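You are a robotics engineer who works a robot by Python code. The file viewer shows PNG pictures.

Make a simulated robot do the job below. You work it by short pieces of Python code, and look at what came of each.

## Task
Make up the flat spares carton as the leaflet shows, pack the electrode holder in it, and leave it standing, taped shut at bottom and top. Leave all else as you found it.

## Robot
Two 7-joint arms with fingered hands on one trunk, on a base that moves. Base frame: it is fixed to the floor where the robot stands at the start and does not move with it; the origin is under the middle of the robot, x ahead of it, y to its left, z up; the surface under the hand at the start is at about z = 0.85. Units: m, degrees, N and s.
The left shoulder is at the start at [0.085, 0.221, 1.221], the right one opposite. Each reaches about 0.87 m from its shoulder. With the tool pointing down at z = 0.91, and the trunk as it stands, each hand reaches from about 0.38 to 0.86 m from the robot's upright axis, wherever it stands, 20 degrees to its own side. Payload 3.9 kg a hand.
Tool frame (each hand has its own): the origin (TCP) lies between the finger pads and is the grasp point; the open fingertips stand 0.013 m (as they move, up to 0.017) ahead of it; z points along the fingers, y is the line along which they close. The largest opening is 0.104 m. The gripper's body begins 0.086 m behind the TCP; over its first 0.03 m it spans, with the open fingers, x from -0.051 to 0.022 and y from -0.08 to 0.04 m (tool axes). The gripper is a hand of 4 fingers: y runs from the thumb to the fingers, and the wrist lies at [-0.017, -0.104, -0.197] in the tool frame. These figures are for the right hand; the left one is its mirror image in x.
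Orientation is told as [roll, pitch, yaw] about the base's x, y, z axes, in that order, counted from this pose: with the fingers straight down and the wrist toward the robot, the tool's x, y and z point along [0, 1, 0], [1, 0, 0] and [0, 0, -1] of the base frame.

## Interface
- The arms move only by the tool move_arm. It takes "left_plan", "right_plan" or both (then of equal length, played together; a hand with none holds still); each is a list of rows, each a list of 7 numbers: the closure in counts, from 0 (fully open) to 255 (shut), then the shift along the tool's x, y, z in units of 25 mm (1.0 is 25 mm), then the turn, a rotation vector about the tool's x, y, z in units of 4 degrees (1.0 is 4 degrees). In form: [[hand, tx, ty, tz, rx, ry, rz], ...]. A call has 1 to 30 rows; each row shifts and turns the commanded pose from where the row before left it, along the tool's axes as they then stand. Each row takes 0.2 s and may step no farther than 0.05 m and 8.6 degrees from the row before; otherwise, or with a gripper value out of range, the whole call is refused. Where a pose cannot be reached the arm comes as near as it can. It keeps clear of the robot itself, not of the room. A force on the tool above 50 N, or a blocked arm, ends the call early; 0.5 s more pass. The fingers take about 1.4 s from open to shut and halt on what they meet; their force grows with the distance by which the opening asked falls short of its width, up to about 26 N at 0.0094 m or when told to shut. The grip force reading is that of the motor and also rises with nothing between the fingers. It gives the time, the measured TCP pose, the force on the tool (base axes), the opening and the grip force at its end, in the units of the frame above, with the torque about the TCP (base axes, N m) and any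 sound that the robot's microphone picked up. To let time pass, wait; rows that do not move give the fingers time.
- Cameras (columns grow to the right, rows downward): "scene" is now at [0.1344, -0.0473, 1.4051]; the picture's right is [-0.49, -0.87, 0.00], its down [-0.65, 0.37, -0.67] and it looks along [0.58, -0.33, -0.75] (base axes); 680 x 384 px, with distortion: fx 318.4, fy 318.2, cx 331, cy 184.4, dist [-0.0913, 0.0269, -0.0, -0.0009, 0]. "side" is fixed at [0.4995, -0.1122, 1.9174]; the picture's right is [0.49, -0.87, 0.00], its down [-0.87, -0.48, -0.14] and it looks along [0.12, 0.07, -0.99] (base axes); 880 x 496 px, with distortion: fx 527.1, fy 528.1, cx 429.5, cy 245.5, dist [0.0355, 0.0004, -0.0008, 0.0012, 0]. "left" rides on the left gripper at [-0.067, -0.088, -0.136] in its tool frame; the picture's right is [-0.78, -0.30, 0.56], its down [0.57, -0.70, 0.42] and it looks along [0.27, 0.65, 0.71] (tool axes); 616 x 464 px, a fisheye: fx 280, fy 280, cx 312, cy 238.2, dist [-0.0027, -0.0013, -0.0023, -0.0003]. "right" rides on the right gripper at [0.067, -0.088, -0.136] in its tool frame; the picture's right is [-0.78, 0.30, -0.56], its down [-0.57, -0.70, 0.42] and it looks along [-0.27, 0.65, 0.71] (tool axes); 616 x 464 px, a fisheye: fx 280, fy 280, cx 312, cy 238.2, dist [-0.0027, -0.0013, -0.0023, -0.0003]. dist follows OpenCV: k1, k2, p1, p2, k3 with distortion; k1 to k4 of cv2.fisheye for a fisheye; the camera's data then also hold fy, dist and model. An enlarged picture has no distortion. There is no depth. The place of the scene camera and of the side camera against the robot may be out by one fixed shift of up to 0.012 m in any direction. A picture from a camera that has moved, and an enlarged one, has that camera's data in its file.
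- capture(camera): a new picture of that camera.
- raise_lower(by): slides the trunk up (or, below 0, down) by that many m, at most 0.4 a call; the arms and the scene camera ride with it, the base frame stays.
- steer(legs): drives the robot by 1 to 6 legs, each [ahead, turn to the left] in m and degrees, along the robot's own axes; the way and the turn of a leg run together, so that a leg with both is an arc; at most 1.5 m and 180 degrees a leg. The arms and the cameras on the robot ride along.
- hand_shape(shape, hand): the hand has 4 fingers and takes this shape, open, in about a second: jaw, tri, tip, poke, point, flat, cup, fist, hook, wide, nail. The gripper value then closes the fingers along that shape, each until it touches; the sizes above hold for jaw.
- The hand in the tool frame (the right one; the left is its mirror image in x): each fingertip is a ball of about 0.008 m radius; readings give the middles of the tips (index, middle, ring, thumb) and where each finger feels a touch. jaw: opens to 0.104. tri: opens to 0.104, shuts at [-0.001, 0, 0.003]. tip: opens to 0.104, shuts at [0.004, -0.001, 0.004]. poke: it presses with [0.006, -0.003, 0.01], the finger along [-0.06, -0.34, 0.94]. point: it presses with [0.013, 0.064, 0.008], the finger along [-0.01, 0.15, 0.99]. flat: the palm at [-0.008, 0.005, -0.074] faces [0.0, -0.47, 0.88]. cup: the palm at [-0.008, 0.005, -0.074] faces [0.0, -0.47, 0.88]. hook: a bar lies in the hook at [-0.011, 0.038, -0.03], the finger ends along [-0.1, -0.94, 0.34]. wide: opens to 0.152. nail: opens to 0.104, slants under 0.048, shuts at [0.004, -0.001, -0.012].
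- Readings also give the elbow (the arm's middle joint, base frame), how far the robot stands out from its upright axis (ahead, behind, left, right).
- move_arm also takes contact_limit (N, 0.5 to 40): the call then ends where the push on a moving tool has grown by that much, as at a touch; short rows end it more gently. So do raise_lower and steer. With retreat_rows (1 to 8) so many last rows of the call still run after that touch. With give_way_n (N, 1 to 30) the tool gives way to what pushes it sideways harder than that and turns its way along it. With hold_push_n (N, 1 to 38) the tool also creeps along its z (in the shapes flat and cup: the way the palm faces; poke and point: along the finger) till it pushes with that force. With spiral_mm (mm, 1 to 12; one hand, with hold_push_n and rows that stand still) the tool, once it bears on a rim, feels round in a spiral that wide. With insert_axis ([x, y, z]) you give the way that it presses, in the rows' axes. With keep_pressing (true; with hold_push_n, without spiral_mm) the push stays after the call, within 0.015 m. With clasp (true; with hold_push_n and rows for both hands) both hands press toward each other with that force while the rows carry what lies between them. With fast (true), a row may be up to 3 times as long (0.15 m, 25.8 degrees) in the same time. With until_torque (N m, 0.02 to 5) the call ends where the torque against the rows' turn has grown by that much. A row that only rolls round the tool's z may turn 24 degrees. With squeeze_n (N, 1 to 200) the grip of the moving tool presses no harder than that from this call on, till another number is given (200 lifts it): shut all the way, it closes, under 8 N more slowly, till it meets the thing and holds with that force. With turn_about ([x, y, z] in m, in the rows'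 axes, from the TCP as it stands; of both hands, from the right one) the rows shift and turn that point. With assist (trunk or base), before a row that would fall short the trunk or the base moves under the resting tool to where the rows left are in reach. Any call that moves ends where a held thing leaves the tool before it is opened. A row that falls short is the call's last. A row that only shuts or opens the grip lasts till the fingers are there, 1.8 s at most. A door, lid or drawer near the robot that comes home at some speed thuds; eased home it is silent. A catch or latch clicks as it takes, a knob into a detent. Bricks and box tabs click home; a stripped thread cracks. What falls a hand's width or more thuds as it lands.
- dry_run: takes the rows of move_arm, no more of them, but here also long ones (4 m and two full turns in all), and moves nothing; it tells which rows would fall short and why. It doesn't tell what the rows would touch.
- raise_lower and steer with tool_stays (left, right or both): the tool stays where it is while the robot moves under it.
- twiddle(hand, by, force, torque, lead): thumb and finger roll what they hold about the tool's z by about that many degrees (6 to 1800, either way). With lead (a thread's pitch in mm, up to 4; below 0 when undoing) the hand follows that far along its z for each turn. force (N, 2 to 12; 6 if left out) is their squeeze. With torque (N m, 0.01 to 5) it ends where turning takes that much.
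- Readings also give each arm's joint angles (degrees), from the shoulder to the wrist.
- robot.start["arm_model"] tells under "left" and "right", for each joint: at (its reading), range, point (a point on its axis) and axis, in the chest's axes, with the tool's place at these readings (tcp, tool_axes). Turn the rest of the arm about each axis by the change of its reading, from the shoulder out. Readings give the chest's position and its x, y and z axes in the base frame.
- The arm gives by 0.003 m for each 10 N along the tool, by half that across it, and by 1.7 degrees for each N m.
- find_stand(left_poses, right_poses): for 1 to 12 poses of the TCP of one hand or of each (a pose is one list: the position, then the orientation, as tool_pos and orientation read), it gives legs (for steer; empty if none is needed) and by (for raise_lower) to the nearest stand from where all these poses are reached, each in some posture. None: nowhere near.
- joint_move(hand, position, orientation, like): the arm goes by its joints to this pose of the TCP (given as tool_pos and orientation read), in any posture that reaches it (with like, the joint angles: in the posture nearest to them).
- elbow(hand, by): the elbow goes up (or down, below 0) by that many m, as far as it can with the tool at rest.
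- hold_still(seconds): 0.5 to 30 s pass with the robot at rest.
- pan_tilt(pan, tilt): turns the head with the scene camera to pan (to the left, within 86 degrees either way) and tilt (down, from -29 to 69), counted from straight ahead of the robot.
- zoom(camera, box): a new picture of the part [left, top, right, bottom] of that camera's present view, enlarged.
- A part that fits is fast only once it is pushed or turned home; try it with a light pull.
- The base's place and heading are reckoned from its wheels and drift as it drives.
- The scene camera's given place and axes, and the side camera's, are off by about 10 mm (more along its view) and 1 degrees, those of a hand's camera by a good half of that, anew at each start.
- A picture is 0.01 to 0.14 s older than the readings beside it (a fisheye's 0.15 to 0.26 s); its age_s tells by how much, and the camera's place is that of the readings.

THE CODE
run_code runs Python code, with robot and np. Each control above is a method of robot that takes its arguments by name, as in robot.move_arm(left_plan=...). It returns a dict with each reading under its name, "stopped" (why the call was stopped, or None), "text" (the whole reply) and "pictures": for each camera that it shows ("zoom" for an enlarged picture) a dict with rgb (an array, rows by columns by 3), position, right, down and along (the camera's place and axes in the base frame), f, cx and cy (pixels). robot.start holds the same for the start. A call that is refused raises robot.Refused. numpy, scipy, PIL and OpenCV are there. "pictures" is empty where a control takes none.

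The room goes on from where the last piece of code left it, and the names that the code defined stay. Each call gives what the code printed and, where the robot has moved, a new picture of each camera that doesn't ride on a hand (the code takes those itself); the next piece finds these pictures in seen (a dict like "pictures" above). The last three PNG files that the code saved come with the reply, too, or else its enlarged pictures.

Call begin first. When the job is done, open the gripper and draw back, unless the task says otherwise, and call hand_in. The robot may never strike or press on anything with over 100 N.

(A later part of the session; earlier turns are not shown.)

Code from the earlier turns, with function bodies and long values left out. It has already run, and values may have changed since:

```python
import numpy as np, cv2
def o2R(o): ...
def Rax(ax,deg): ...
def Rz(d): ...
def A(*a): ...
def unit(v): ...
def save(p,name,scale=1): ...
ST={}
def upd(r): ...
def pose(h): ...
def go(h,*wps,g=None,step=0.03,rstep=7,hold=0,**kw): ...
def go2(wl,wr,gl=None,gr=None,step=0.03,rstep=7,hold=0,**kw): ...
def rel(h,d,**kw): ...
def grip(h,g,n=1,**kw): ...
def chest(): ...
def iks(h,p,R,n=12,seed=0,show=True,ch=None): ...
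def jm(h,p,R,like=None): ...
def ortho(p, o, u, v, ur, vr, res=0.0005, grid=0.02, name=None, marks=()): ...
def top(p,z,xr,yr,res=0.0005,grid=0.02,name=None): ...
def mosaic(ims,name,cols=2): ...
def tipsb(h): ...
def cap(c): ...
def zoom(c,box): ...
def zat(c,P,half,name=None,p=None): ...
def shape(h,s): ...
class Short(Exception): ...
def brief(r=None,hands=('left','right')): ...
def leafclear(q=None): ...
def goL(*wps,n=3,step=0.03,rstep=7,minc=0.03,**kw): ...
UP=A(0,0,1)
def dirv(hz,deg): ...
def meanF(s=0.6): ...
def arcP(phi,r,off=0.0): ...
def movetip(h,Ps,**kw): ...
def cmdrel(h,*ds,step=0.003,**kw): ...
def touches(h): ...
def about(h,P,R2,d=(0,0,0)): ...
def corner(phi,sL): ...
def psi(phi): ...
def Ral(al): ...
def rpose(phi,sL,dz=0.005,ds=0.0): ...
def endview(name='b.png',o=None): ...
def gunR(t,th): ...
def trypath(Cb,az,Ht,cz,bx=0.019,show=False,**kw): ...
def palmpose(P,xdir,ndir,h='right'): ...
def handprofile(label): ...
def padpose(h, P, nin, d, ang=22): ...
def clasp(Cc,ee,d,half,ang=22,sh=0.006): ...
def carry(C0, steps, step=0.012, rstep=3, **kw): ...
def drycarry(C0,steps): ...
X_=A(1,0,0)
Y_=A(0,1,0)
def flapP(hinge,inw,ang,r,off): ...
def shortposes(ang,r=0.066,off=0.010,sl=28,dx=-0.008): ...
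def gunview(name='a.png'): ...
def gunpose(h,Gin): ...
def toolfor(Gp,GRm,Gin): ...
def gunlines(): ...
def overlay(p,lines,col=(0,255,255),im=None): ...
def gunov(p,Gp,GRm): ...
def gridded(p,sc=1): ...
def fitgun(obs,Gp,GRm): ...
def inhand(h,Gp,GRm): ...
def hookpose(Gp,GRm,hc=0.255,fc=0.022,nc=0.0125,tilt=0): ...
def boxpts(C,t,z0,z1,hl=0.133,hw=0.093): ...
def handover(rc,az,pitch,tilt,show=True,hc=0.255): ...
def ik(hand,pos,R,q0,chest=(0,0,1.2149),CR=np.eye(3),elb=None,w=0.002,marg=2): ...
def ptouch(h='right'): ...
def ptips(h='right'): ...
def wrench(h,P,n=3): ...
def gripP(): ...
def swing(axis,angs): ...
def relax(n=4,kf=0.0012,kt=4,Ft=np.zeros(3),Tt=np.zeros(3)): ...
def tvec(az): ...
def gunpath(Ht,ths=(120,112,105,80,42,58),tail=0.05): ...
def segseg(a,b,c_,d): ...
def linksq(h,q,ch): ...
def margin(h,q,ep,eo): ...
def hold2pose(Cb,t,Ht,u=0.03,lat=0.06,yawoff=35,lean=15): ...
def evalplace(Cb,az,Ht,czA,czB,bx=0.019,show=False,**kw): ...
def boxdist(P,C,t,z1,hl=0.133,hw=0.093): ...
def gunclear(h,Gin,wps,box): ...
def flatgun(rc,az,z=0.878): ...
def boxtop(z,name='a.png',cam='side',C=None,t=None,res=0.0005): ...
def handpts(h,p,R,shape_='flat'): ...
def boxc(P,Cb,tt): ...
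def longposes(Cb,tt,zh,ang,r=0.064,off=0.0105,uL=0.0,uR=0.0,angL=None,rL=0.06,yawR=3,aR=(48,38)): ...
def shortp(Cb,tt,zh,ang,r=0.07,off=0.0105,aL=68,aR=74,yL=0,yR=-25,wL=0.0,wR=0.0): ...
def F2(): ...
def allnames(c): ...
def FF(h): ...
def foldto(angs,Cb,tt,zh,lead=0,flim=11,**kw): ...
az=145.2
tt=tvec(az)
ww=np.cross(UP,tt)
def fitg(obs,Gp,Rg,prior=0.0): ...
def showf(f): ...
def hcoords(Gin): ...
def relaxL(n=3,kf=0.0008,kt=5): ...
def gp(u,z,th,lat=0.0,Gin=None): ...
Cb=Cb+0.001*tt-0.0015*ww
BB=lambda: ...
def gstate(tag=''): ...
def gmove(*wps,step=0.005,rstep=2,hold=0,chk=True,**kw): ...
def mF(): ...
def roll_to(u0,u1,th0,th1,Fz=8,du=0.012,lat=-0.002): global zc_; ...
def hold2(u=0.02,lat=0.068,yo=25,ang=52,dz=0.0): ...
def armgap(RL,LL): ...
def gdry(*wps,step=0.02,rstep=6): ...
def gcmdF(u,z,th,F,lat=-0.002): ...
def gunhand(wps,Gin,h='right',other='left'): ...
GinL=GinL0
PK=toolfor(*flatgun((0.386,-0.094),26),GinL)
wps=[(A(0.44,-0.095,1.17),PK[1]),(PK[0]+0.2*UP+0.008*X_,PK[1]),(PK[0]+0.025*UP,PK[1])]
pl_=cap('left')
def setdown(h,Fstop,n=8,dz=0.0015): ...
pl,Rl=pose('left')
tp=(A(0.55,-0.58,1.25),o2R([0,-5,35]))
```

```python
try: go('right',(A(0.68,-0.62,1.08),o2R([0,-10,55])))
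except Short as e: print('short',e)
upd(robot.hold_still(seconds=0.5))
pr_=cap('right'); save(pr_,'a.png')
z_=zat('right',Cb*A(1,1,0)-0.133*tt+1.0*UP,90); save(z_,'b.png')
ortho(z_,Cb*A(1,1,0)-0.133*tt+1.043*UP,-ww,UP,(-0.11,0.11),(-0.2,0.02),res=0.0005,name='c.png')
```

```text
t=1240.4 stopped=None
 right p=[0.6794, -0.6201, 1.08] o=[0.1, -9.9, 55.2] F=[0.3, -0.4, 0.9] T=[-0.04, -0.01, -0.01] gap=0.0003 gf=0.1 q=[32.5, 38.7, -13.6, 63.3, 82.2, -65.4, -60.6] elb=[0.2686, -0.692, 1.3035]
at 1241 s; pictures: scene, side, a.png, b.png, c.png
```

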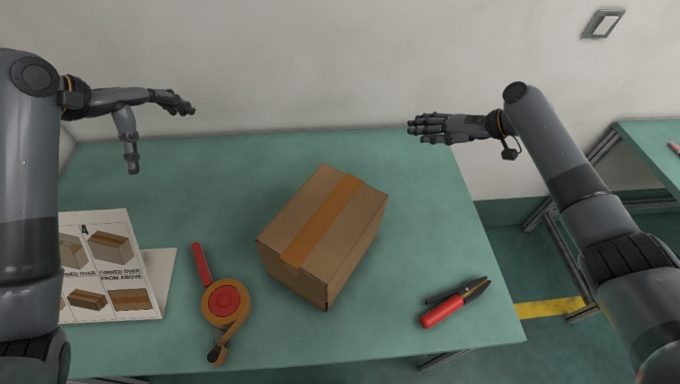

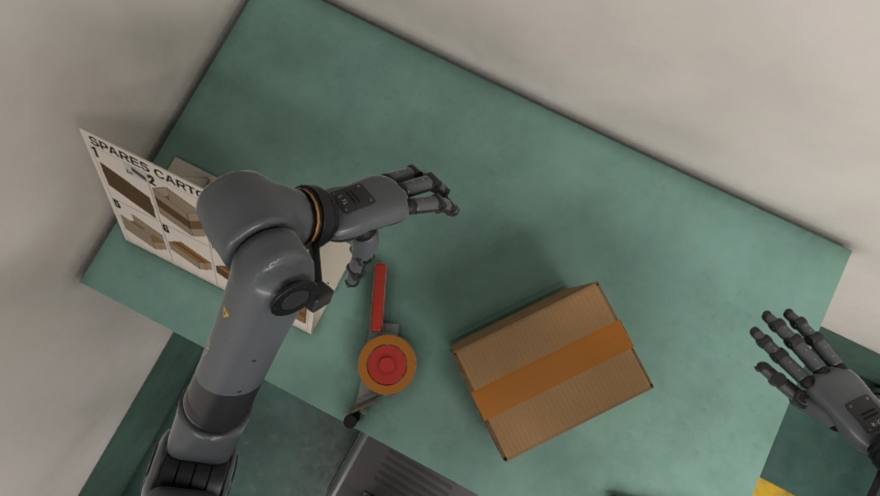

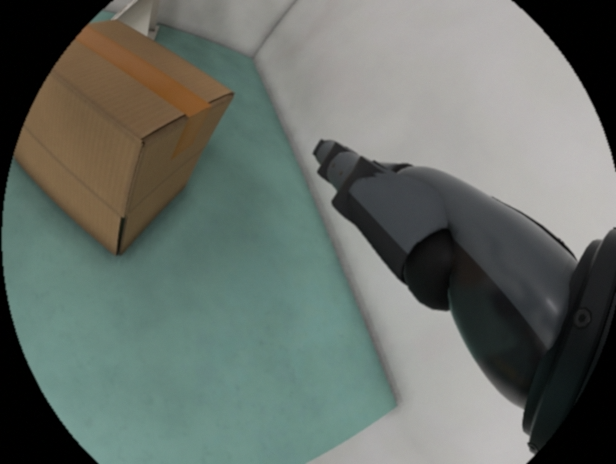

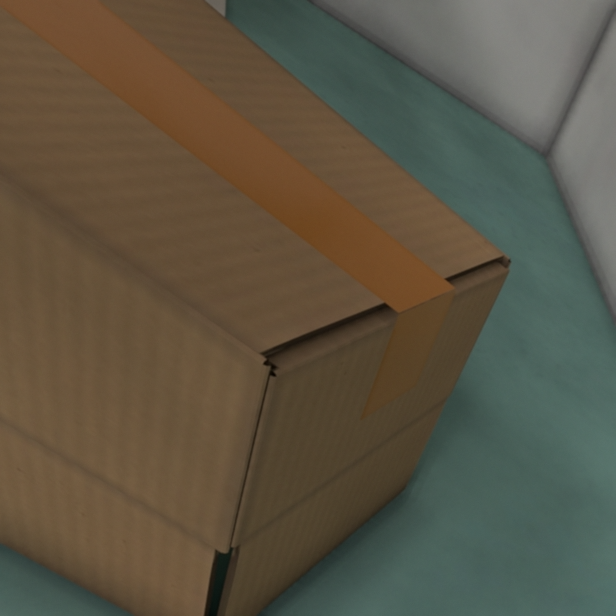

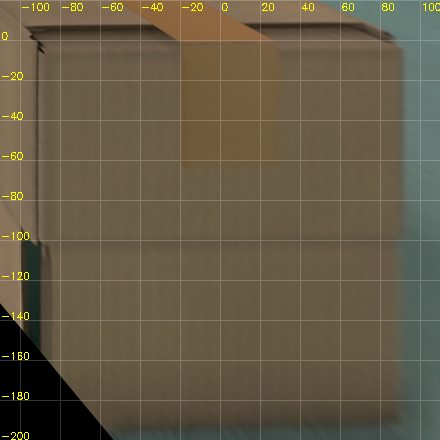

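```python
z_=zat('scene',Cb*A(1,1,0)+0.133*tt+1.0*UP,55)
ortho(z_,Cb*A(1,1,0)+0.133*tt+1.043*UP,ww,UP,(-0.11,0.11),(-0.2,0.02),res=0.0004,name='c.png')
save(zoom('scene',[40,195,180,335]),'a.png',2)
```

```text
at 1241 s; pictures: c.png, a.png
```

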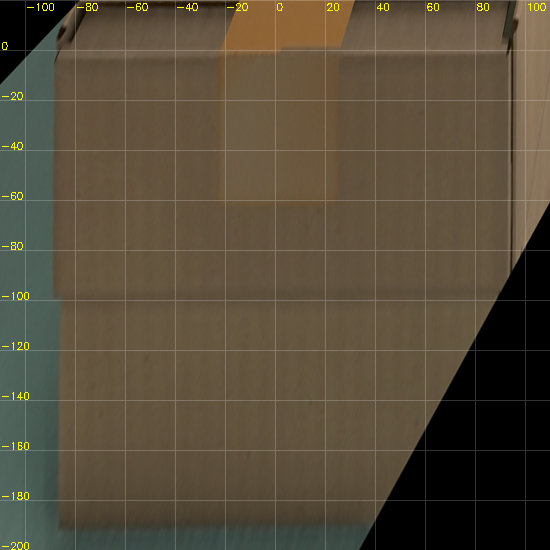

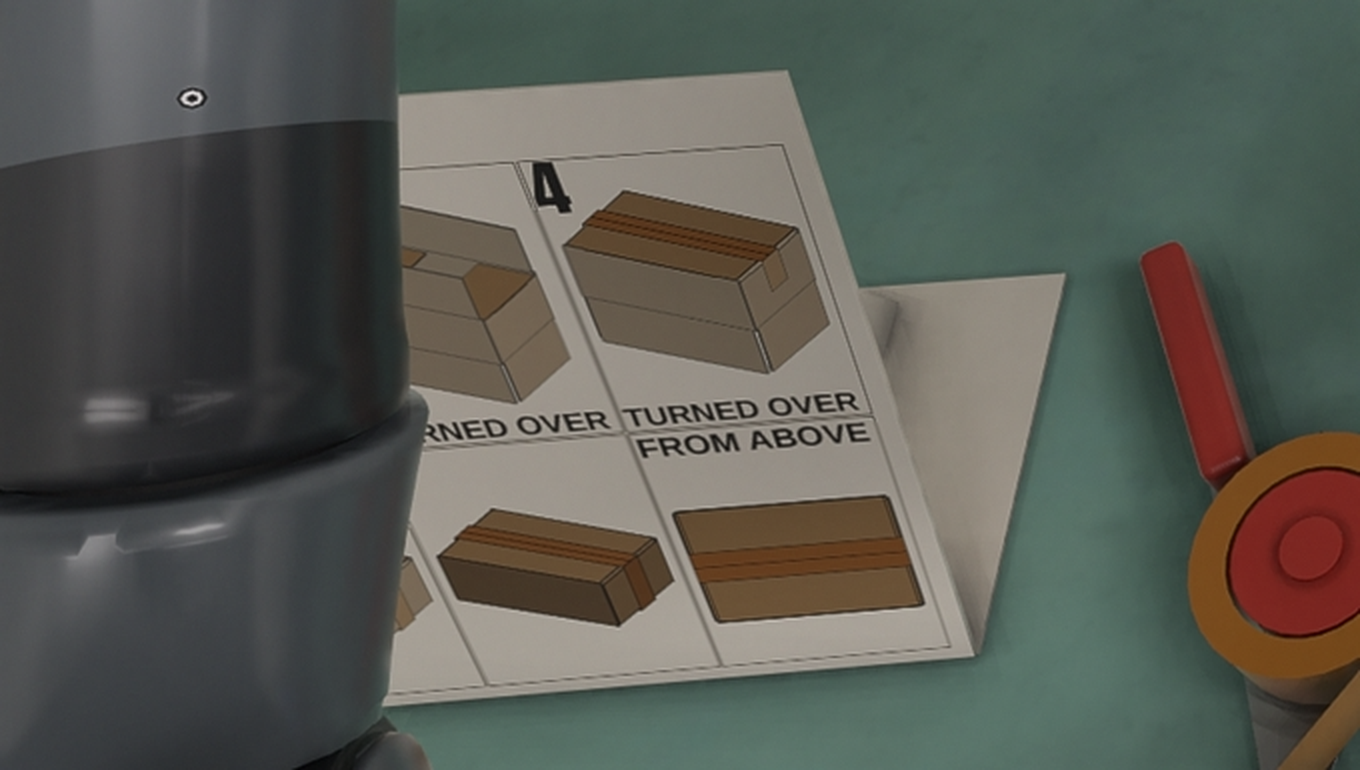

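```python
for f_ in (clasp,carry,drycarry,go2,leafclear): showf(f_)
def cl(C,az_,alpha,half,ang=22):
    f=-tvec(az_); e=np.cross(UP,f)   # f: forward along the box, e: toward the left hand
    d=dirv(f,alpha)
    return padpose('left',C+half*e,-e,d,ang),padpose('right',C-half*e,e,d,ang)
for cz in (1.36,1.42):
  ch=(A(0.018,-0.312,cz),np.eye(3)); ql=np.array(ST['left_joint angles']); qr=A(10,40,-20,110,60,-70,0)
  for C,az_,al in ((A(0.526,-0.327,0.985),145,70),(A(0.52,-0.36,0.985),180,70),(A(0.52,-0.36,0.985),180,15),(A(0.52,-0.36,1.07),180,60),(A(0.49,-0.36,0.985),180,105),(A(0.49,-0.36,0.985),180,15),(A(0.49,-0.36,0.91),180,105),(A(0.53,-0.33,0.91),140,65)):
    Lp,Rp=cl(C,az_,al,0.10)
    ql,e1,o1,p1=ik('left',*Lp,ql,*ch); qr,e2,o2,p2=ik('right',*Rp,qr,*ch)
    print(cz,C,az_,al,'L',round(margin('left',ql,e1,o1)),ql.round(),p1[5].round(2),'R',round(margin('right',qr,e2,o2)),qr.round(),p2[5].round(2))
```

```text
clasp (Cc, ee, d, half, ang=22, sh=0.006) 
| padpose 'left' Cc, half ee * - sh, d * + ee, d ang call5 padpose 'right' Cc, half ee * + sh, d * + ee unary_negative d, ang call5 build_tuple2 return_value
carry (C0, steps, step=0.012, rstep=3, **kw) 
| interp C0 np .eye 3 call1 steps, step rstep call5 =>W pose 'left' call1 unpack_sequence2 =>pl, Rl pose 'right' call1 unpack_sequence2 =>pr, Rr_ 
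| W get_iter C Q swap3 build_list0 swap2 get_iter for_iter18 unpack_sequence2 =>C, Q C, Q pl, C0 - @ + Q, Rl @ build_tuple2 list_append2 jump_backward20 end_for =>L =>C =>Q W get_iter C Q swap3 build_list0 swap2 get_iter for_iter18 unpack_sequence2 =>C, Q C, Q pr, C0 - @ + Q, Rr_ @ build_tuple2 list_append2 jump_backward20 end_for =>Rr =>C =>Q 
| play L, Rr build_tuple2 build_map0 kw dict_merge1 call1 return_value 
| swap2 
| swap3 =>Q =>C reraise0 
| swap2 
| swap3 =>Q =>C reraise0
drycarry (C0, steps) 
| interp C0 np .eye 3 call1 steps 0.03 6 call5 =>W pose 'left' call1 unpack_sequence2 =>pl, Rl pose 'right' call1 unpack_sequence2 =>pr, Rr_ 
| check W get_iter C Q swap3 build_list0 swap2 get_iter for_iter18 unpack_sequence2 =>C, Q C, Q pl, C0 - @ + Q, Rl @ build_tuple2 list_append2 jump_backward20 end_for swap3 =>Q =>C W get_iter C Q swap3 build_list0 swap2 get_iter for_iter18 unpack_sequence2 =>C, Q C, Q pr, C0 - @ + Q, Rr_ @ build_tuple2 list_append2 jump_backward20 end_for swap3 =>Q =>C ('left', 'right') build_const_key_map2 call1 print 'ok' len W call1 call2 return_const0 
| swap2 
| swap3 =>Q =>C reraise0 
| swap2 
| swap3 =>Q =>C reraise0 
| push_exc_info 
| Short check_exc_match pop_jump_if_false31 =>ex print len W call1 ex call2 pop_except None =>ex delete_fast9 return_const0 
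| None =>ex delete_fast9 reraise1 
| reraise0 
| copy3 pop_except reraise1
go2 (wl, wr, gl=None, gr=None, step=0.03, rstep=7, hold=0, **kw) 
| pose 'left' call1 unpack_sequence2 =>pl, Rl pose 'right' call1 unpack_sequence2 =>pr, Rr_ build_list0 =>L build_list0 =>Q 
| zip wl, wr call2 get_iter extended_arg1 for_iter351 unpack_sequence2 =>a, b 
| np .array a 0 [] float call2 len a call1 2 bool(<) pop_jump_if_true6 a 1 [] pop_jump_if_not_none2 Rl jump_forward4 a 1 [] build_tuple2 =>a np .array b 0 [] float call2 len b call1 2 bool(<) pop_jump_if_true6 b 1 [] pop_jump_if_not_none2 Rr_ jump_forward4 b 1 [] build_tuple2 =>b 
| max len interp pl, Rl a build_list1 step, rstep call5 call1 len interp pr, Rr_ b build_list1 step, rstep call5 call1 call2 =>n 
| pl, Rl a, L build_tuple4 pr, Rr_ b, Q build_tuple4 build_tuple2 get_iter for_iter157 unpack_sequence4 =>p =>R =>w =>o 
| Rot .from_matrix w 1 [] R .T @ call1 .as_rotvec call0 =>rv 
| range 1 n 1 + call2 get_iter for_iter79 =>i o .append p w 0 [] p - i * n / + Rot .from_rotvec rv i * n / call1 .as_matrix call0 R @ build_tuple2 call1 jump_backward81 end_for jump_backward159 
| end_for 
| a unpack_sequence2 =>pl, Rl b unpack_sequence2 =>pr, Rr_ extended_arg1 jump_backward354 
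| end_for 
| play L, L -1 [] build_list1 hold * + Q, Q -1 [] build_list1 hold * + gl, gr build_tuple4 build_map0 kw dict_merge1 call1 return_value
leafclear (q=None) 
| links 'left' q call2 get_iter a b r_ swap4 build_list0 swap2 get_iter for_iter35 unpack_sequence3 =>a, b =>r_ round segd LEAF a, b call3 r_ - 3 call2 list_append2 jump_backward37 end_for swap4 =>r_ =>b =>a return_value 
| swap2 
| swap4 =>r_ =>b =>a reraise0
1.36 [ 0.526 -0.327  0.985] 145 70 L 39 [ 42.  48. -43.  89. 111. -76.  80.] [ 0.6  -0.07  1.2 ] R 4 [-25.   5. -29. 140.   8. -68. 135.] [ 0.31 -0.49  1.2 ]
1.36 [ 0.52  -0.36   0.985] 180 70 L 17 [  4.  32. -22. 127.  60. -70. 122.] [ 0.44 -0.1   1.2 ] R 18 [  1.  55. -16. 126.  84. -58. 113.] [ 0.44 -0.62  1.2 ]
1.36 [ 0.52  -0.36   0.985] 180 15 L 24 [-16.  43. -44. 120.  21.   2.  98.] [ 0.3  -0.11  1.04] R 20 [-30.  29.  -8. 124.  97. -35.  24.] [ 0.3  -0.62  1.04]
1.36 [ 0.52 -0.36  1.07] 180 60 L 5 [  1.  27. -18. 139.  53. -76. 122.] [ 0.4  -0.1   1.26] R 6 [ -5.  54.  -4. 138.  81. -61. 115.] [ 0.4  -0.62  1.26]
1.36 [ 0.49  -0.36   0.985] 180 105 L 34 [ 39.  55. -47. 107. 107. -65. 138.] [ 0.54 -0.1   1.21] R 40 [ 34.  65. -41. 104. 117. -70. 126.] [ 0.54 -0.62  1.21]
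1.36 [ 0.49  -0.36   0.985] 180 15 L 13 [  1.  63. -56. 131. 107.  17.  30.] [ 0.27 -0.1   1.04] R 20 [-21.  64. -41. 124.  31.  17.  98.] [ 0.27 -0.62  1.04]
1.36 [ 0.49 -0.36  0.91] 180 105 L 41 [ 37.  50. -52.  99. 105. -61. 131.] [ 0.54 -0.1   1.13] R 46 [ 30.  57. -43.  96. 110. -69. 120.] [ 0.54 -0.62  1.13]
1.36 [ 0.53 -0.33  0.91] 140 65 L 38 [ 41.  39. -44.  74. 107. -77.  62.] [ 0.62 -0.07  1.11] R 16 [-32.   5. -34. 128.  -3. -47. 137.] [ 0.29 -0.46  1.11]
1.42 [ 0.526 -0.327  0.985] 145 70 L 40 [ 40.  43. -44.  82. 107. -75.  73.] [ 0.6  -0.07  1.2 ] R 12 [-27.   7. -29. 132.  11. -57. 133.] [ 0.31 -0.49  1.2 ]
1.42 [ 0.52  -0.36   0.985] 180 70 L 24 [  1.  30. -25. 120.  58. -64. 115.] [ 0.44 -0.1   1.2 ] R 25 [ -0.  51. -21. 119.  81. -55. 106.] [ 0.44 -0.62  1.2 ]
1.42 [ 0.52  -0.36   0.985] 180 15 L 31 [ -9.  44. -50. 113.  48.   9.  74.] [ 0.3  -0.11  1.04] R 32 [  0.  65. -62. 112.  54.  27.  83.] [ 0.3  -0.62  1.04]
1.42 [ 0.52 -0.36  1.07] 180 60 L 11 [ -4.  26. -20. 133.  51. -69. 114.] [ 0.4  -0.1   1.26] R 11 [ -4.  67. -18. 133.  83. -42. 111.] [ 0.4  -0.62  1.26]
1.42 [ 0.49  -0.36   0.985] 180 105 L 39 [ 36.  50. -49. 101. 104. -63. 133.] [ 0.54 -0.1   1.21] R 46 [ 31.  59. -42.  98. 112. -69. 121.] [ 0.54 -0.62  1.21]
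1.42 [ 0.49  -0.36   0.985] 180 15 L 29 [-15.  44. -50. 115.  41.  10.  77.] [ 0.27 -0.11  1.04] R 29 [ -4.  67. -61. 115.  53.  28.  81.] [ 0.27 -0.62  1.04]
1.42 [ 0.49 -0.36  0.91] 180 105 L 48 [ 30.  40. -47.  89.  97. -65. 124.] [ 0.54 -0.1   1.13] R 45 [ 27.  49. -43.  87. 106. -70. 114.] [ 0.54 -0.62  1.13]
1.42 [ 0.53 -0.33  0.91] 140 65 L 38 [ 40.  31. -43.  62. 104. -77.  54.] [ 0.62 -0.07  1.11] R 26 [-32.   3. -32. 118.  -0. -38. 134.] [ 0.29 -0.46  1.11]
at 1241 s; pictures: none, as the robot has not moved
```

```python
Cb=Cb+0.002*ww
shape('left','flat')
r=upd(robot.raise_lower(by=1.43-chest()[0][2],tool_stays='both')); print(chest()[0])
C0=A(Cb[0],Cb[1],0.985)
Lp,Rp=cl(C0,az,62,0.13,ang=28)
try:
    goL((Lp[0]+0.12*UP-0.02*ww,Lp[1]),Lp)
    go('right',(A(0.52,-0.56,1.12),o2R([20,0,45])),(Rp[0]+0.08*UP+0.02*ww,Rp[1]),Rp)
except Short as e: print('short',e)
print(boxc(tipsb('left'),Cb,tt).round(3).tolist());print(boxc(tipsb('right'),Cb,tt).round(3).tolist())
```

```text
[ 0.0176 -0.3129  1.4344]
t=1249.5 stopped=None
 left p=[0.5578, -0.2133, 1.0832] o=[-90.0, 62.2, -34.9] F=[-0.2, 0.3, -0.1] T=[0.03, -0.04, -0.01] gap=0.0961 gf=0.0 q=[31.5, 26.6, -17.0, 68.9, 91.5, -93.5, 58.2] elb=[0.2724, 0.0152, 1.2252]
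clear [np.float64(0.195), np.float64(0.041), np.float64(0.092), np.float64(0.187)]
short right hand would fall short: row 26 (row 26: joint 4, 7 at its end (1 is at the shoulder); short by 0.008 m and 6.0 degrees; another posture of the arm reaches the last pose; with assist the robot looks for a place from which the rows are in reach)
[[-0.02, -0.135, 1.006], [-0.0, -0.131, 0.984], [0.027, -0.135, 0.98], [-0.025, -0.159, 1.053]]
[[-0.279, 0.063, 1.117], [-0.306, 0.052, 1.116], [-0.333, 0.06, 1.118], [-0.254, 0.105, 1.134]]
at 1249 s; pictures: scene, side
```

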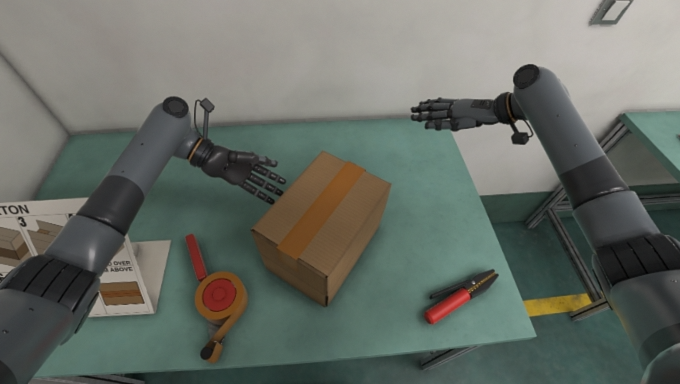

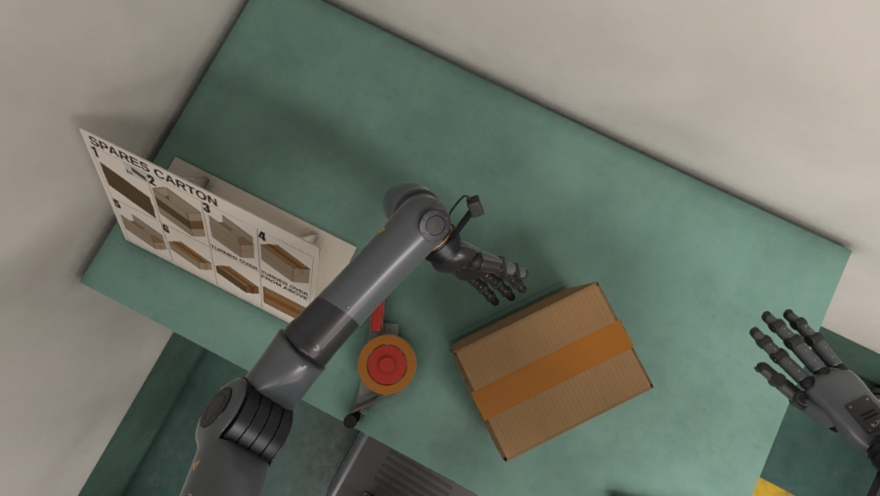

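```python
Lp=cl(C0,az,75,0.118,ang=24)[0]; Rp=cl(C0,az,100,0.118,ang=28)[1]
o=iks('right',*Rp,n=5)
try:
    goL(Lp)
    go('right',(A(0.54,-0.55,1.12),o2R([25,10,50])),(Rp[0]+0.05*UP+0.025*ww-0.03*tt,Rp[1]),Rp)
except Short as e: print('short',e)
print(boxc(tipsb('left'),Cb,tt).round(3).tolist());print(boxc(tipsb('right'),Cb,tt).round(3).tolist())
```

```text
marg 36 [  5.  68. -43. 108. -70.  24. -56.] elb [ 0.13 -0.79  1.3 ]
  marg 35 [  9.  70. -48. 109. -65.  21. -59.] elb [ 0.14 -0.8   1.32]
  marg 33 [ 18.  76. -62. 111. -49.  14. -71.] elb [ 0.16 -0.8   1.35]
  marg 32 [ 20.  76. -65. 112. -45.  12. -75.] elb [ 0.17 -0.8   1.35]
  marg 18 [-16.  15.  -8. 126.  55. -72. 142.] elb [ 0.03 -0.61  1.15]
t=1250.5 stopped=None
 left p=[0.5648, -0.2424, 1.0859] o=[-74.8, 74.4, -18.6] F=[0.1, 0.0, 0.9] T=[0.02, -0.01, 0.0] gap=0.0961 gf=0.0 q=[35.6, 25.5, -22.2, 70.3, 86.7, -94.7, 73.7] elb=[0.2885, 0.0037, 1.2362]
clear [np.float64(0.188), np.float64(0.079), np.float64(0.141), np.float64(0.234)]
t=1258.0 stopped=None
 right p=[0.4918, -0.4221, 1.0864] o=[-89.5, 80.1, 145.4] F=[0.0, 0.2, -0.2] T=[0.02, 0.0, -0.01] gap=0.0003 gf=0.0 q=[-14.3, 33.0, -15.4, 126.9, 60.9, -57.9, 150.4] elb=[0.0433, -0.6853, 1.1869]
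[[-0.024, -0.123, 1.002], [-0.0, -0.119, 0.985], [0.027, -0.122, 0.987], [-0.038, -0.143, 1.049]]
[[-0.027, 0.122, 0.988], [0.002, 0.117, 0.985], [0.028, 0.12, 0.997], [-0.057, 0.144, 1.025]]
at 1258 s; pictures: scene, side
```

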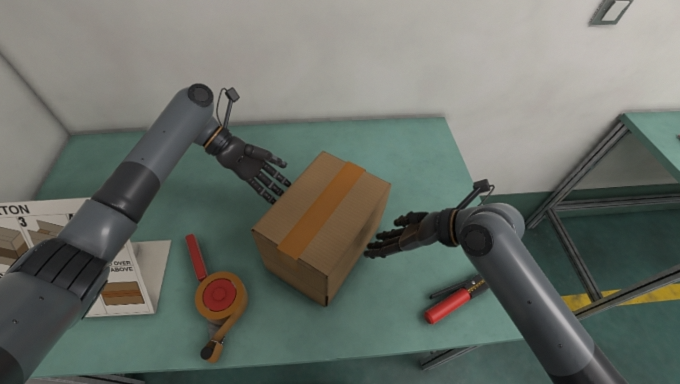

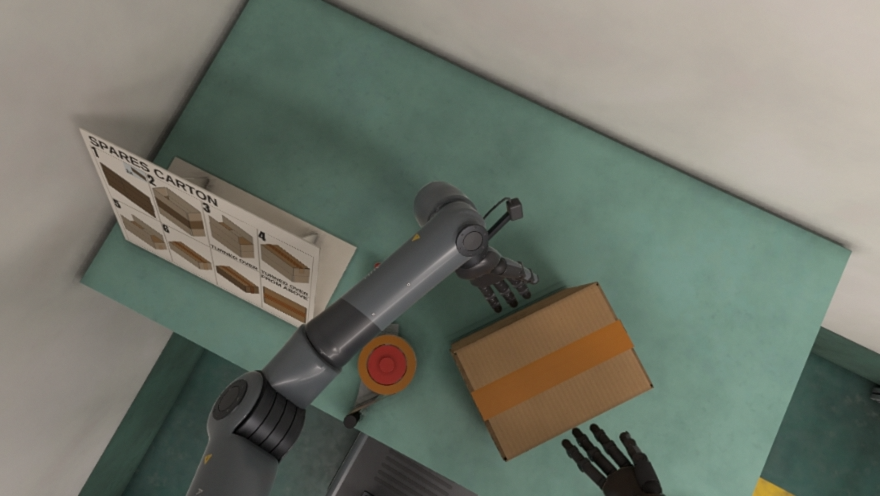

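```python
def squeeze(e,Ft=8,first=0.012,n=12):
    if first:
        pl,Rl=pose('left'); pr,Rq=pose('right'); go2([(pl-first*e,Rl)],[(pr+first*e,Rq)],step=0.006,quiet=True)
    for k in range(n):
        pl,Rl=pose('left'); pr,Rq=pose('right'); go2([(pl-0.002*e,Rl)],[(pr+0.002*e,Rq)],quiet=True)
        f=(FF('left')@e-FF('right')@e)/2
        if f>Ft-0.7: break
    upd(robot.hold_still(seconds=0.5)); print('squeeze steps',k+1,'L',ST['left_mean force'],'R',ST['right_mean force'])
    print(ST.get('left_touch'),ST.get('right_touch'))
squeeze(-ww)
C1=A(0.55,-0.36,0.985)
steps=[(C0+0.015*UP,np.eye(3)),(C1+0.015*UP,Rax(UP,180-az))]
drycarry(C0,steps)
```

```text
squeeze steps 9 L [6.38, 8.22, 0.3] R [-5.2, -7.51, 2.85]
[None, [0.0109, 0.1058, -0.0148], None, None] [None, [-0.011, 0.1072, -0.0175], [-0.0387, 0.0966, -0.0167], None]
ok 7
at 1265 s; pictures: scene, side
```

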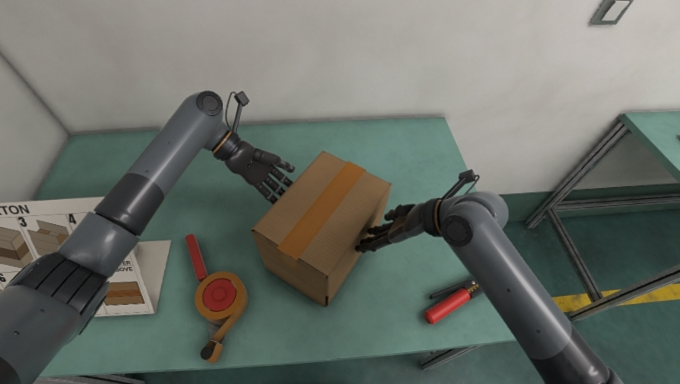

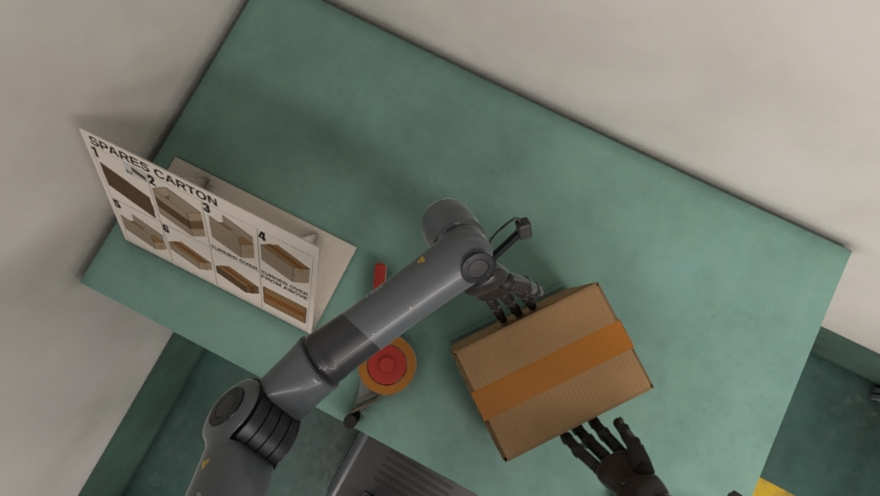

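```python
try: carry(C0,steps,quiet=True)
except Short as e: print('short',e)
brief()
print(tipsb('left')[1],tipsb('right')[1])
boxtop(1.058,'a.png',C=A(C1[0],C1[1],0),t=tvec(180))
pr_=cap('right'); pl_=cap('left'); mosaic([pl_['rgb'],pr_['rgb']],'c.png')
```

```text
t=1268.2 stopped=None
 left p=[0.5304, -0.2925, 1.1023] o=[-65.8, 74.9, 24.9] F=[-0.1, 8.0, -0.8] T=[0.82, 0.05, 0.16] gap=0.0961 gf=0.1 q=[9.2, 26.6, -23.4, 112.1, 62.1, -71.3, 117.6] elb=[0.1668, 0.0293, 1.1742]
 right p=[0.5822, -0.4356, 1.1004] o=[-74.6, 80.7, -164.6] F=[0.5, -7.2, -1.5] T=[-0.79, -0.11, 0.23] gap=0.0003 gf=0.1 q=[23.5, 35.7, -16.6, 87.2, 90.4, -86.9, 116.7] elb=[0.233, -0.6848, 1.2243]
  | left_touch: [-, [0.0105, 0.1046, -0.0139], -, -]
  | right_touch: [-, [-0.0116, 0.1052, -0.0132], -, -]
[ 0.5439 -0.2618  1.0001] [ 0.5542 -0.4593  0.9986]
at 1268 s; pictures: scene, side, a.png, c.png
```

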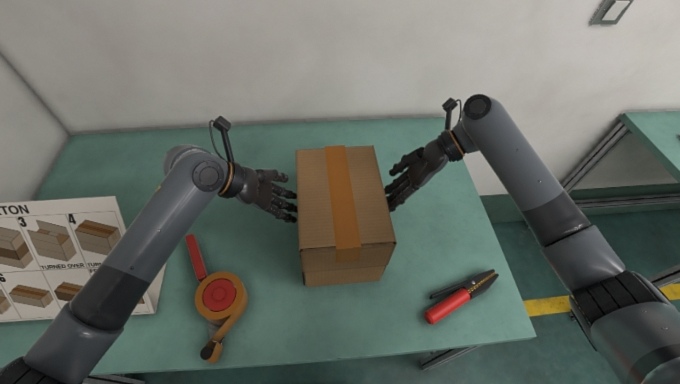

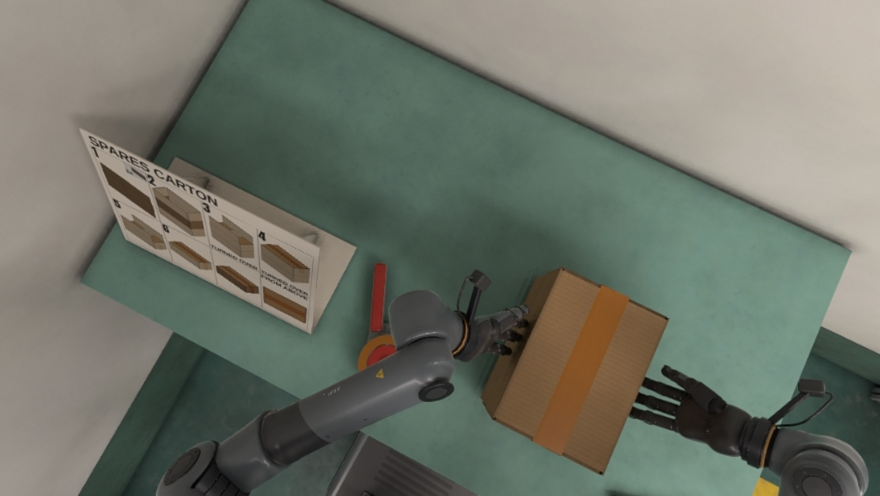

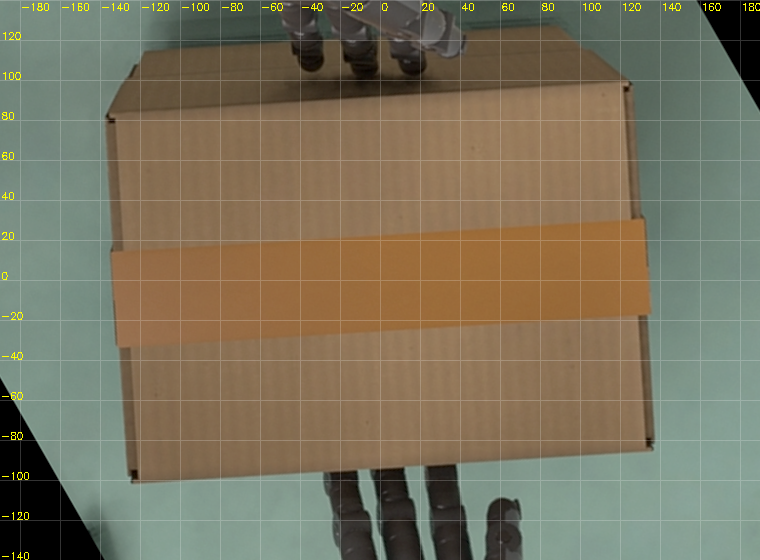

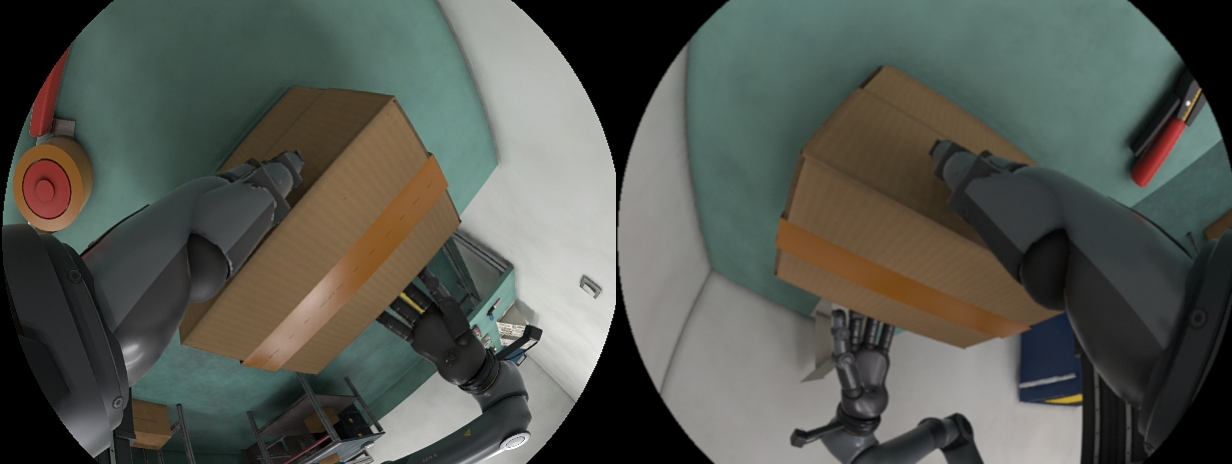

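```python
def cl2(C,az_,alpha,half,ang=24,roll=8):
    f=-tvec(az_); e=np.cross(UP,f); d=dirv(f,alpha); out=[]
    for h,sg in (('left',1),('right',-1)):
        P=C+sg*half*e
        p,R=padpose(h,P,-sg*e,d,ang)
        T_=handpts(h,p,R); ix=T_[0]-T_[1]; side=unit(ix-(ix@e)*e-(ix@d)*d)
        Q=Rax(np.cross(side,-sg*e),roll)
        p,R=P+Q@(p-P),Q@R
        T_=handpts(h,p,R); m=(T_[0]+T_[1])/2; dd=P-m; dd-= (dd@e)*e
        out.append((p+dd,R))
    return out
C2=C1+0.015*UP
carry(C2,[(C2-0.008*UP,Rax(UP,-3.4)),(C2-0.016*UP,Rax(UP,-3.4))],step=0.004,quiet=True)
print(FF('left'),FF('right'))
pl,Rl=pose('left'); pr,Rq=pose('right')
go2([(pl+0.018*Y_,Rl),(pl+0.038*Y_,Rl)],[(pr-0.018*Y_,Rq),(pr-0.038*Y_,Rq)],step=0.006,quiet=True)
boxtop(1.043,'a.png',C=A(C1[0],C1[1],0),t=tvec(180))
Lp,Rp=cl2(A(0.55,-0.36,0.98),180,30,0.12)
print((handpts('left',*Lp)-A(0.55,-0.36,0.98)).round(3),(handpts('right',*Rp)-A(0.55,-0.36,0.98)).round(3))
for al,C in ((30,A(0.55,-0.36,0.98)),(75,A(0.55,-0.36,1.07)),(120,A(0.50,-0.36,0.985))):
    Lq,Rq_=cl2(C,180,al,0.1)
    ql,e1,o1,p1=ik('left',*Lq,np.array(ST['left_joint angles']),*chest()); qr,e2,o2,p2=ik('right',*Rq_,np.array(ST['right_joint angles']),*chest())
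    print(al,'L',round(margin('left',ql,e1,o1)),ql.round(),p1[5].round(2),'R',round(margin('right',qr,e2,o2)),qr.round(),p2[5].round(2))
```

```text
[-0.5  9.2 -1.1] [-1.6 -8.5  0.3]
[[ 0.003  0.12   0.015]
 [-0.003  0.12  -0.015]
 [-0.023  0.129 -0.034]
 [-0.018  0.138  0.06 ]] [[ 0.003 -0.12   0.015]
 [-0.003 -0.12  -0.015]
 [-0.023 -0.129 -0.034]
 [-0.018 -0.138  0.06 ]]
30 L 31 [ -3.  43. -43. 113.  55. -17.  79.] [ 0.36 -0.1   1.09] R 31 [-14.  41. -19. 113.  87. -34.  46.] [ 0.36 -0.62  1.09]
75 L 26 [ 24.  52. -35. 118.  86. -60. 120.] [ 0.5  -0.1   1.28] R 29 [ 17.  63. -25. 115. 101. -62. 106.] [ 0.5  -0.62  1.28]
120 L 34 [ 44.  38. -50.  73. 118. -81. 122.] [ 0.61 -0.1   1.17] R 27 [ 42.  47. -49.  70. 123. -88. 114.] [ 0.61 -0.62  1.17]
at 1271 s; pictures: scene, side, a.png
```

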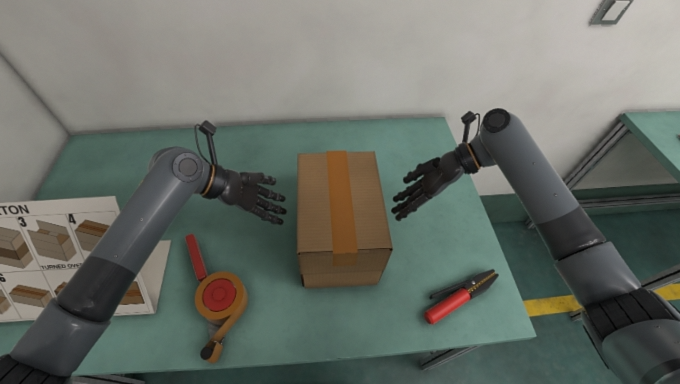

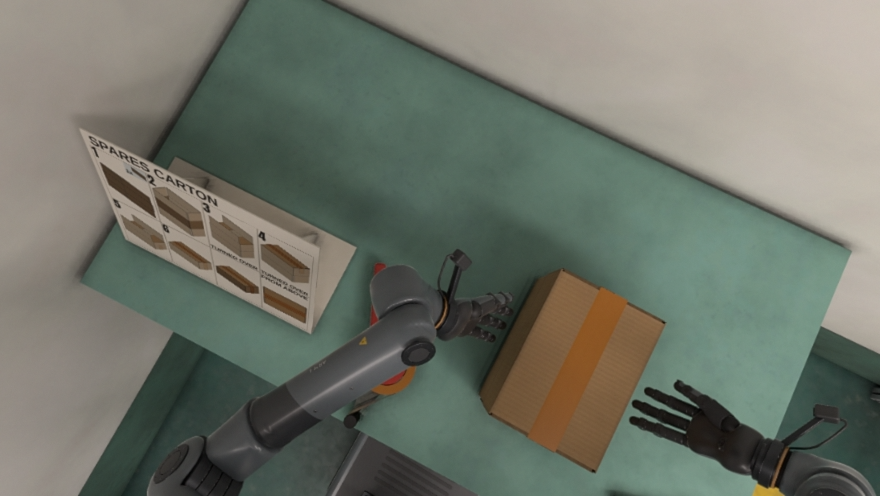

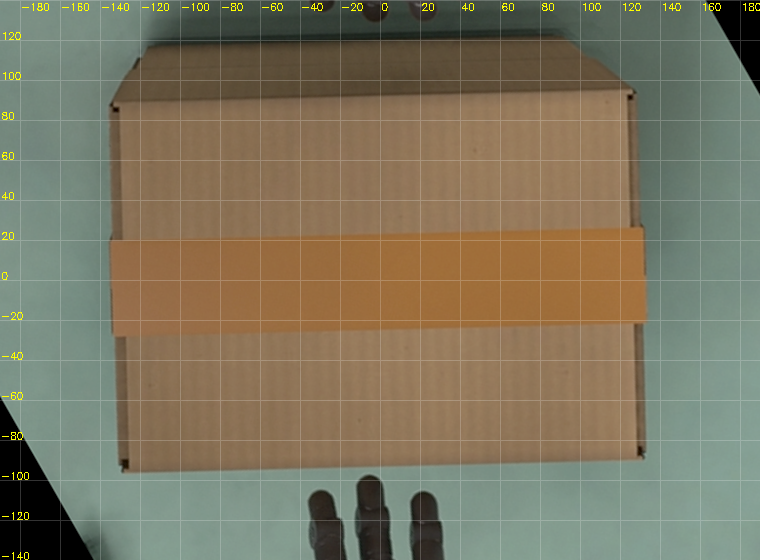

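```python
C0=A(0.5485,-0.3605,0.982); azc=181.3; eL=np.cross(UP,-tvec(azc))
Lp,Rp=cl2(C0,azc,30,0.122)
try: go2([Lp],[Rp],step=0.02,rstep=5,quiet=True)
except Short as e: print('short',e)
print((tipsb('left')-C0).round(3).tolist(),(tipsb('right')-C0).round(3).tolist(),leafclear())
squeeze(eL,Ft=9,first=0.016)
def qsteps(C0,Cend,e,zs,n=6,marg=0.025):
    out=[(C0+0.015*UP,np.eye(3))]
    for i in range(1,n+1):
        ph=90*i/n; C=C0+(Cend-C0)*i/n
        C=A(C[0],C[1],0.8505+zs(np.radians(ph))+marg)
        out.append((C,Rax(e,ph)))
    return out
st=qsteps(C0,A(0.52,-0.3605,0),eL,lambda p:0.1315*np.cos(p)+0.133*np.sin(p))
drycarry(C0,st)
```

```text
[[0.0, 0.125, 0.015], [-0.005, 0.125, -0.015], [-0.026, 0.131, -0.033], [-0.022, 0.141, 0.059]] [[0.006, -0.124, 0.015], [0.001, -0.124, -0.015], [-0.018, -0.133, -0.035], [-0.016, -0.141, 0.058]] [np.float64(0.371), np.float64(0.13), np.float64(0.135), np.float64(0.206)]
squeeze steps 9 L [-0.1, 10.67, 0.93] R [0.32, -10.55, 0.33]
[[-0.0171, 0.0941, -0.0189], [0.0106, 0.1058, -0.0136], None, None] [[0.0169, 0.0954, -0.0195], [-0.0098, 0.1055, -0.0139], None, None]
ok 19
at 1283 s; pictures: scene, side
```

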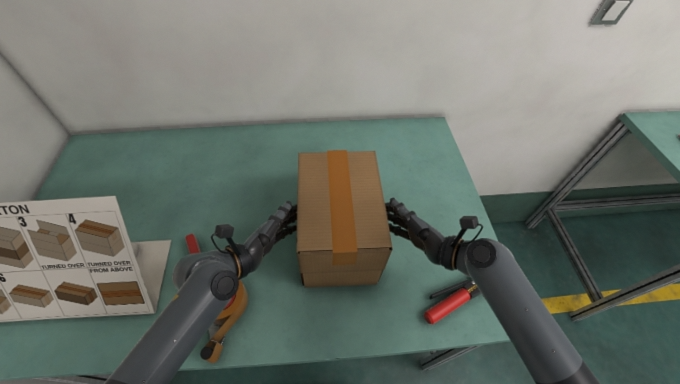

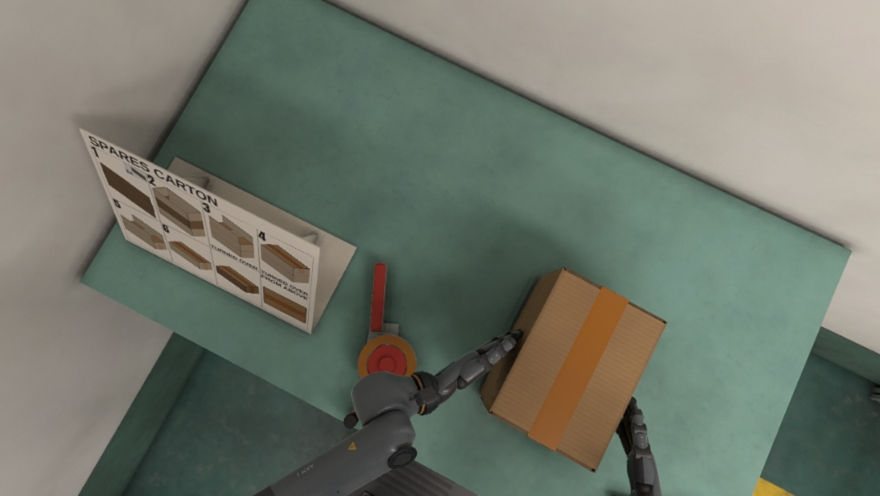

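```python
try: carry(C0,st,quiet=True)
except Short as e: print('short',e)
brief()
print(tipsb('left')[:2].round(3).tolist(),tipsb('right')[:2].round(3).tolist())
pr_=cap('right'); pl_=cap('left'); mosaic([pl_['rgb'],pr_['rgb']],'c.png')
```

```text
t=1290.3 stopped=None
 left p=[0.559, -0.2957, 1.0925] o=[85.2, 59.7, 164.8] F=[-0.8, 10.1, -0.3] T=[0.94, -0.06, -0.38] gap=0.0 gf=0.1 q=[35.9, 18.0, -19.1, 71.1, 86.0, -104.0, 128.8] elb=[0.2907, -0.0308, 1.2233]
 right p=[0.5608, -0.4239, 1.093] o=[-85.2, 59.5, -161.8] F=[-0.5, -11.0, -1.2] T=[-0.92, -0.03, 0.39] gap=0.096 gf=0.0 q=[38.7, 32.3, -25.4, 66.2, 99.4, -106.1, 119.5] elb=[0.3029, -0.6531, 1.2562]
  | left_touch: [[-0.0171, 0.0951, -0.0189], [0.0099, 0.1025, -0.0135], -, -]
  | right_touch: [[0.0174, 0.0954, -0.0205], [-0.0097, 0.1049, -0.0141], -, -]
[[0.531, -0.262, 1.003], [0.503, -0.261, 1.009]] [[0.535, -0.46, 1.002], [0.505, -0.461, 1.008]]
at 1290 s; pictures: scene, side, c.png
```

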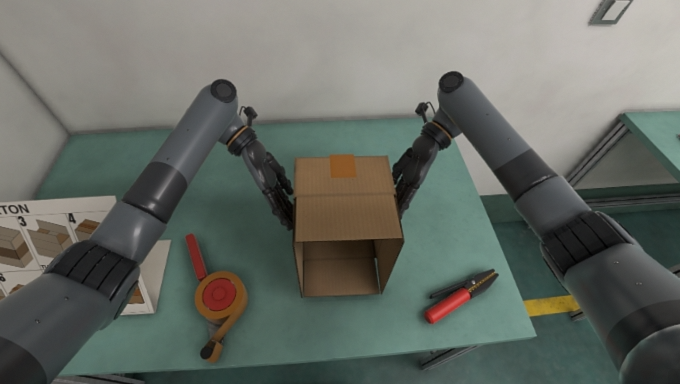

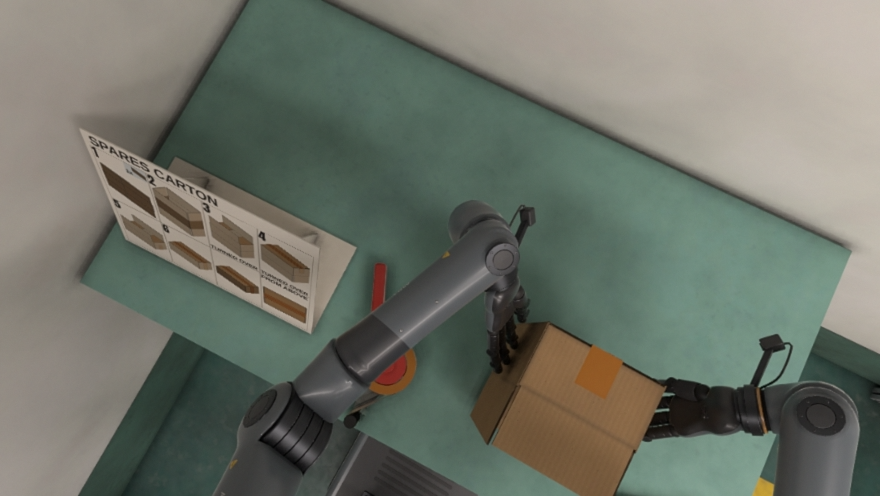

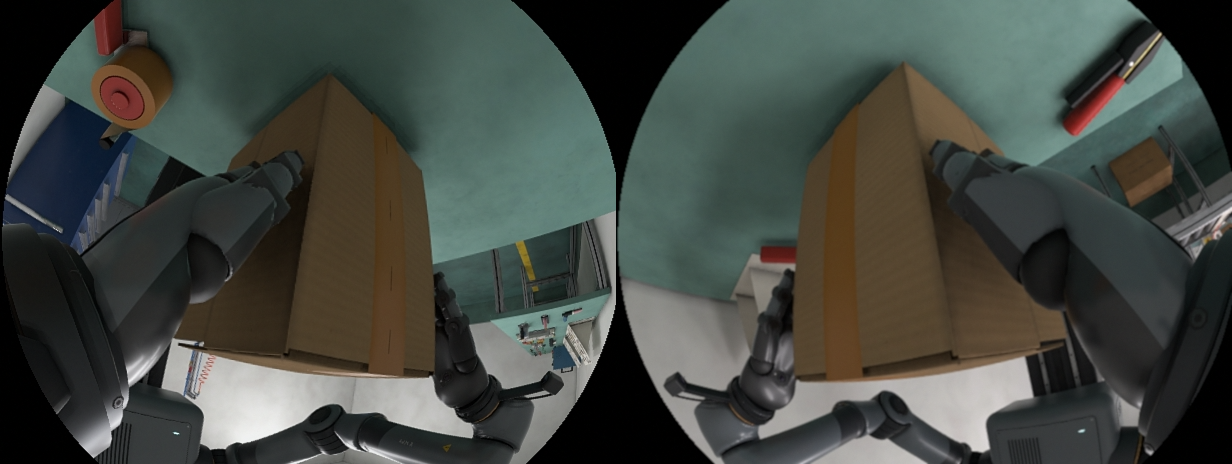

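```python
def lower2(first,n=10,dz=0.002,Fs=1.0):
    if first:
        pl,Rl=pose('left'); pr,Rq=pose('right'); go2([(pl-first*UP,Rl)],[(pr-first*UP,Rq)],step=0.006,quiet=True)
    for k in range(n):
        pl,Rl=pose('left'); pr,Rq=pose('right'); go2([(pl-dz*UP,Rl)],[(pr-dz*UP,Rq)],hold=2,quiet=True)
        f=ST['left_mean force'][2]+ST['right_mean force'][2]; print('%.4f %.1f'%(tipsb('left')[:2,2].mean(),f),end=' | ')
        if f>Fs: break
    print()
def unclasp(e,d=0.038):
    pl,Rl=pose('left'); pr,Rq=pose('right')
    go2([(pl+0.018*e,Rl),(pl+d*e,Rl)],[(pr-0.018*e,Rq),(pr-d*e,Rq)],step=0.005,quiet=True)
lower2(0.014)
unclasp(eL)
ps=cap('side'); top(ps,1.116,(0.33,0.65),(-0.52,-0.2),name='a.png')
```

```text
0.9890 -1.1 | 0.9871 -1.3 | 0.9842 -0.6 | 0.9836 3.6 |
at 1298 s; pictures: scene, side, a.png
```

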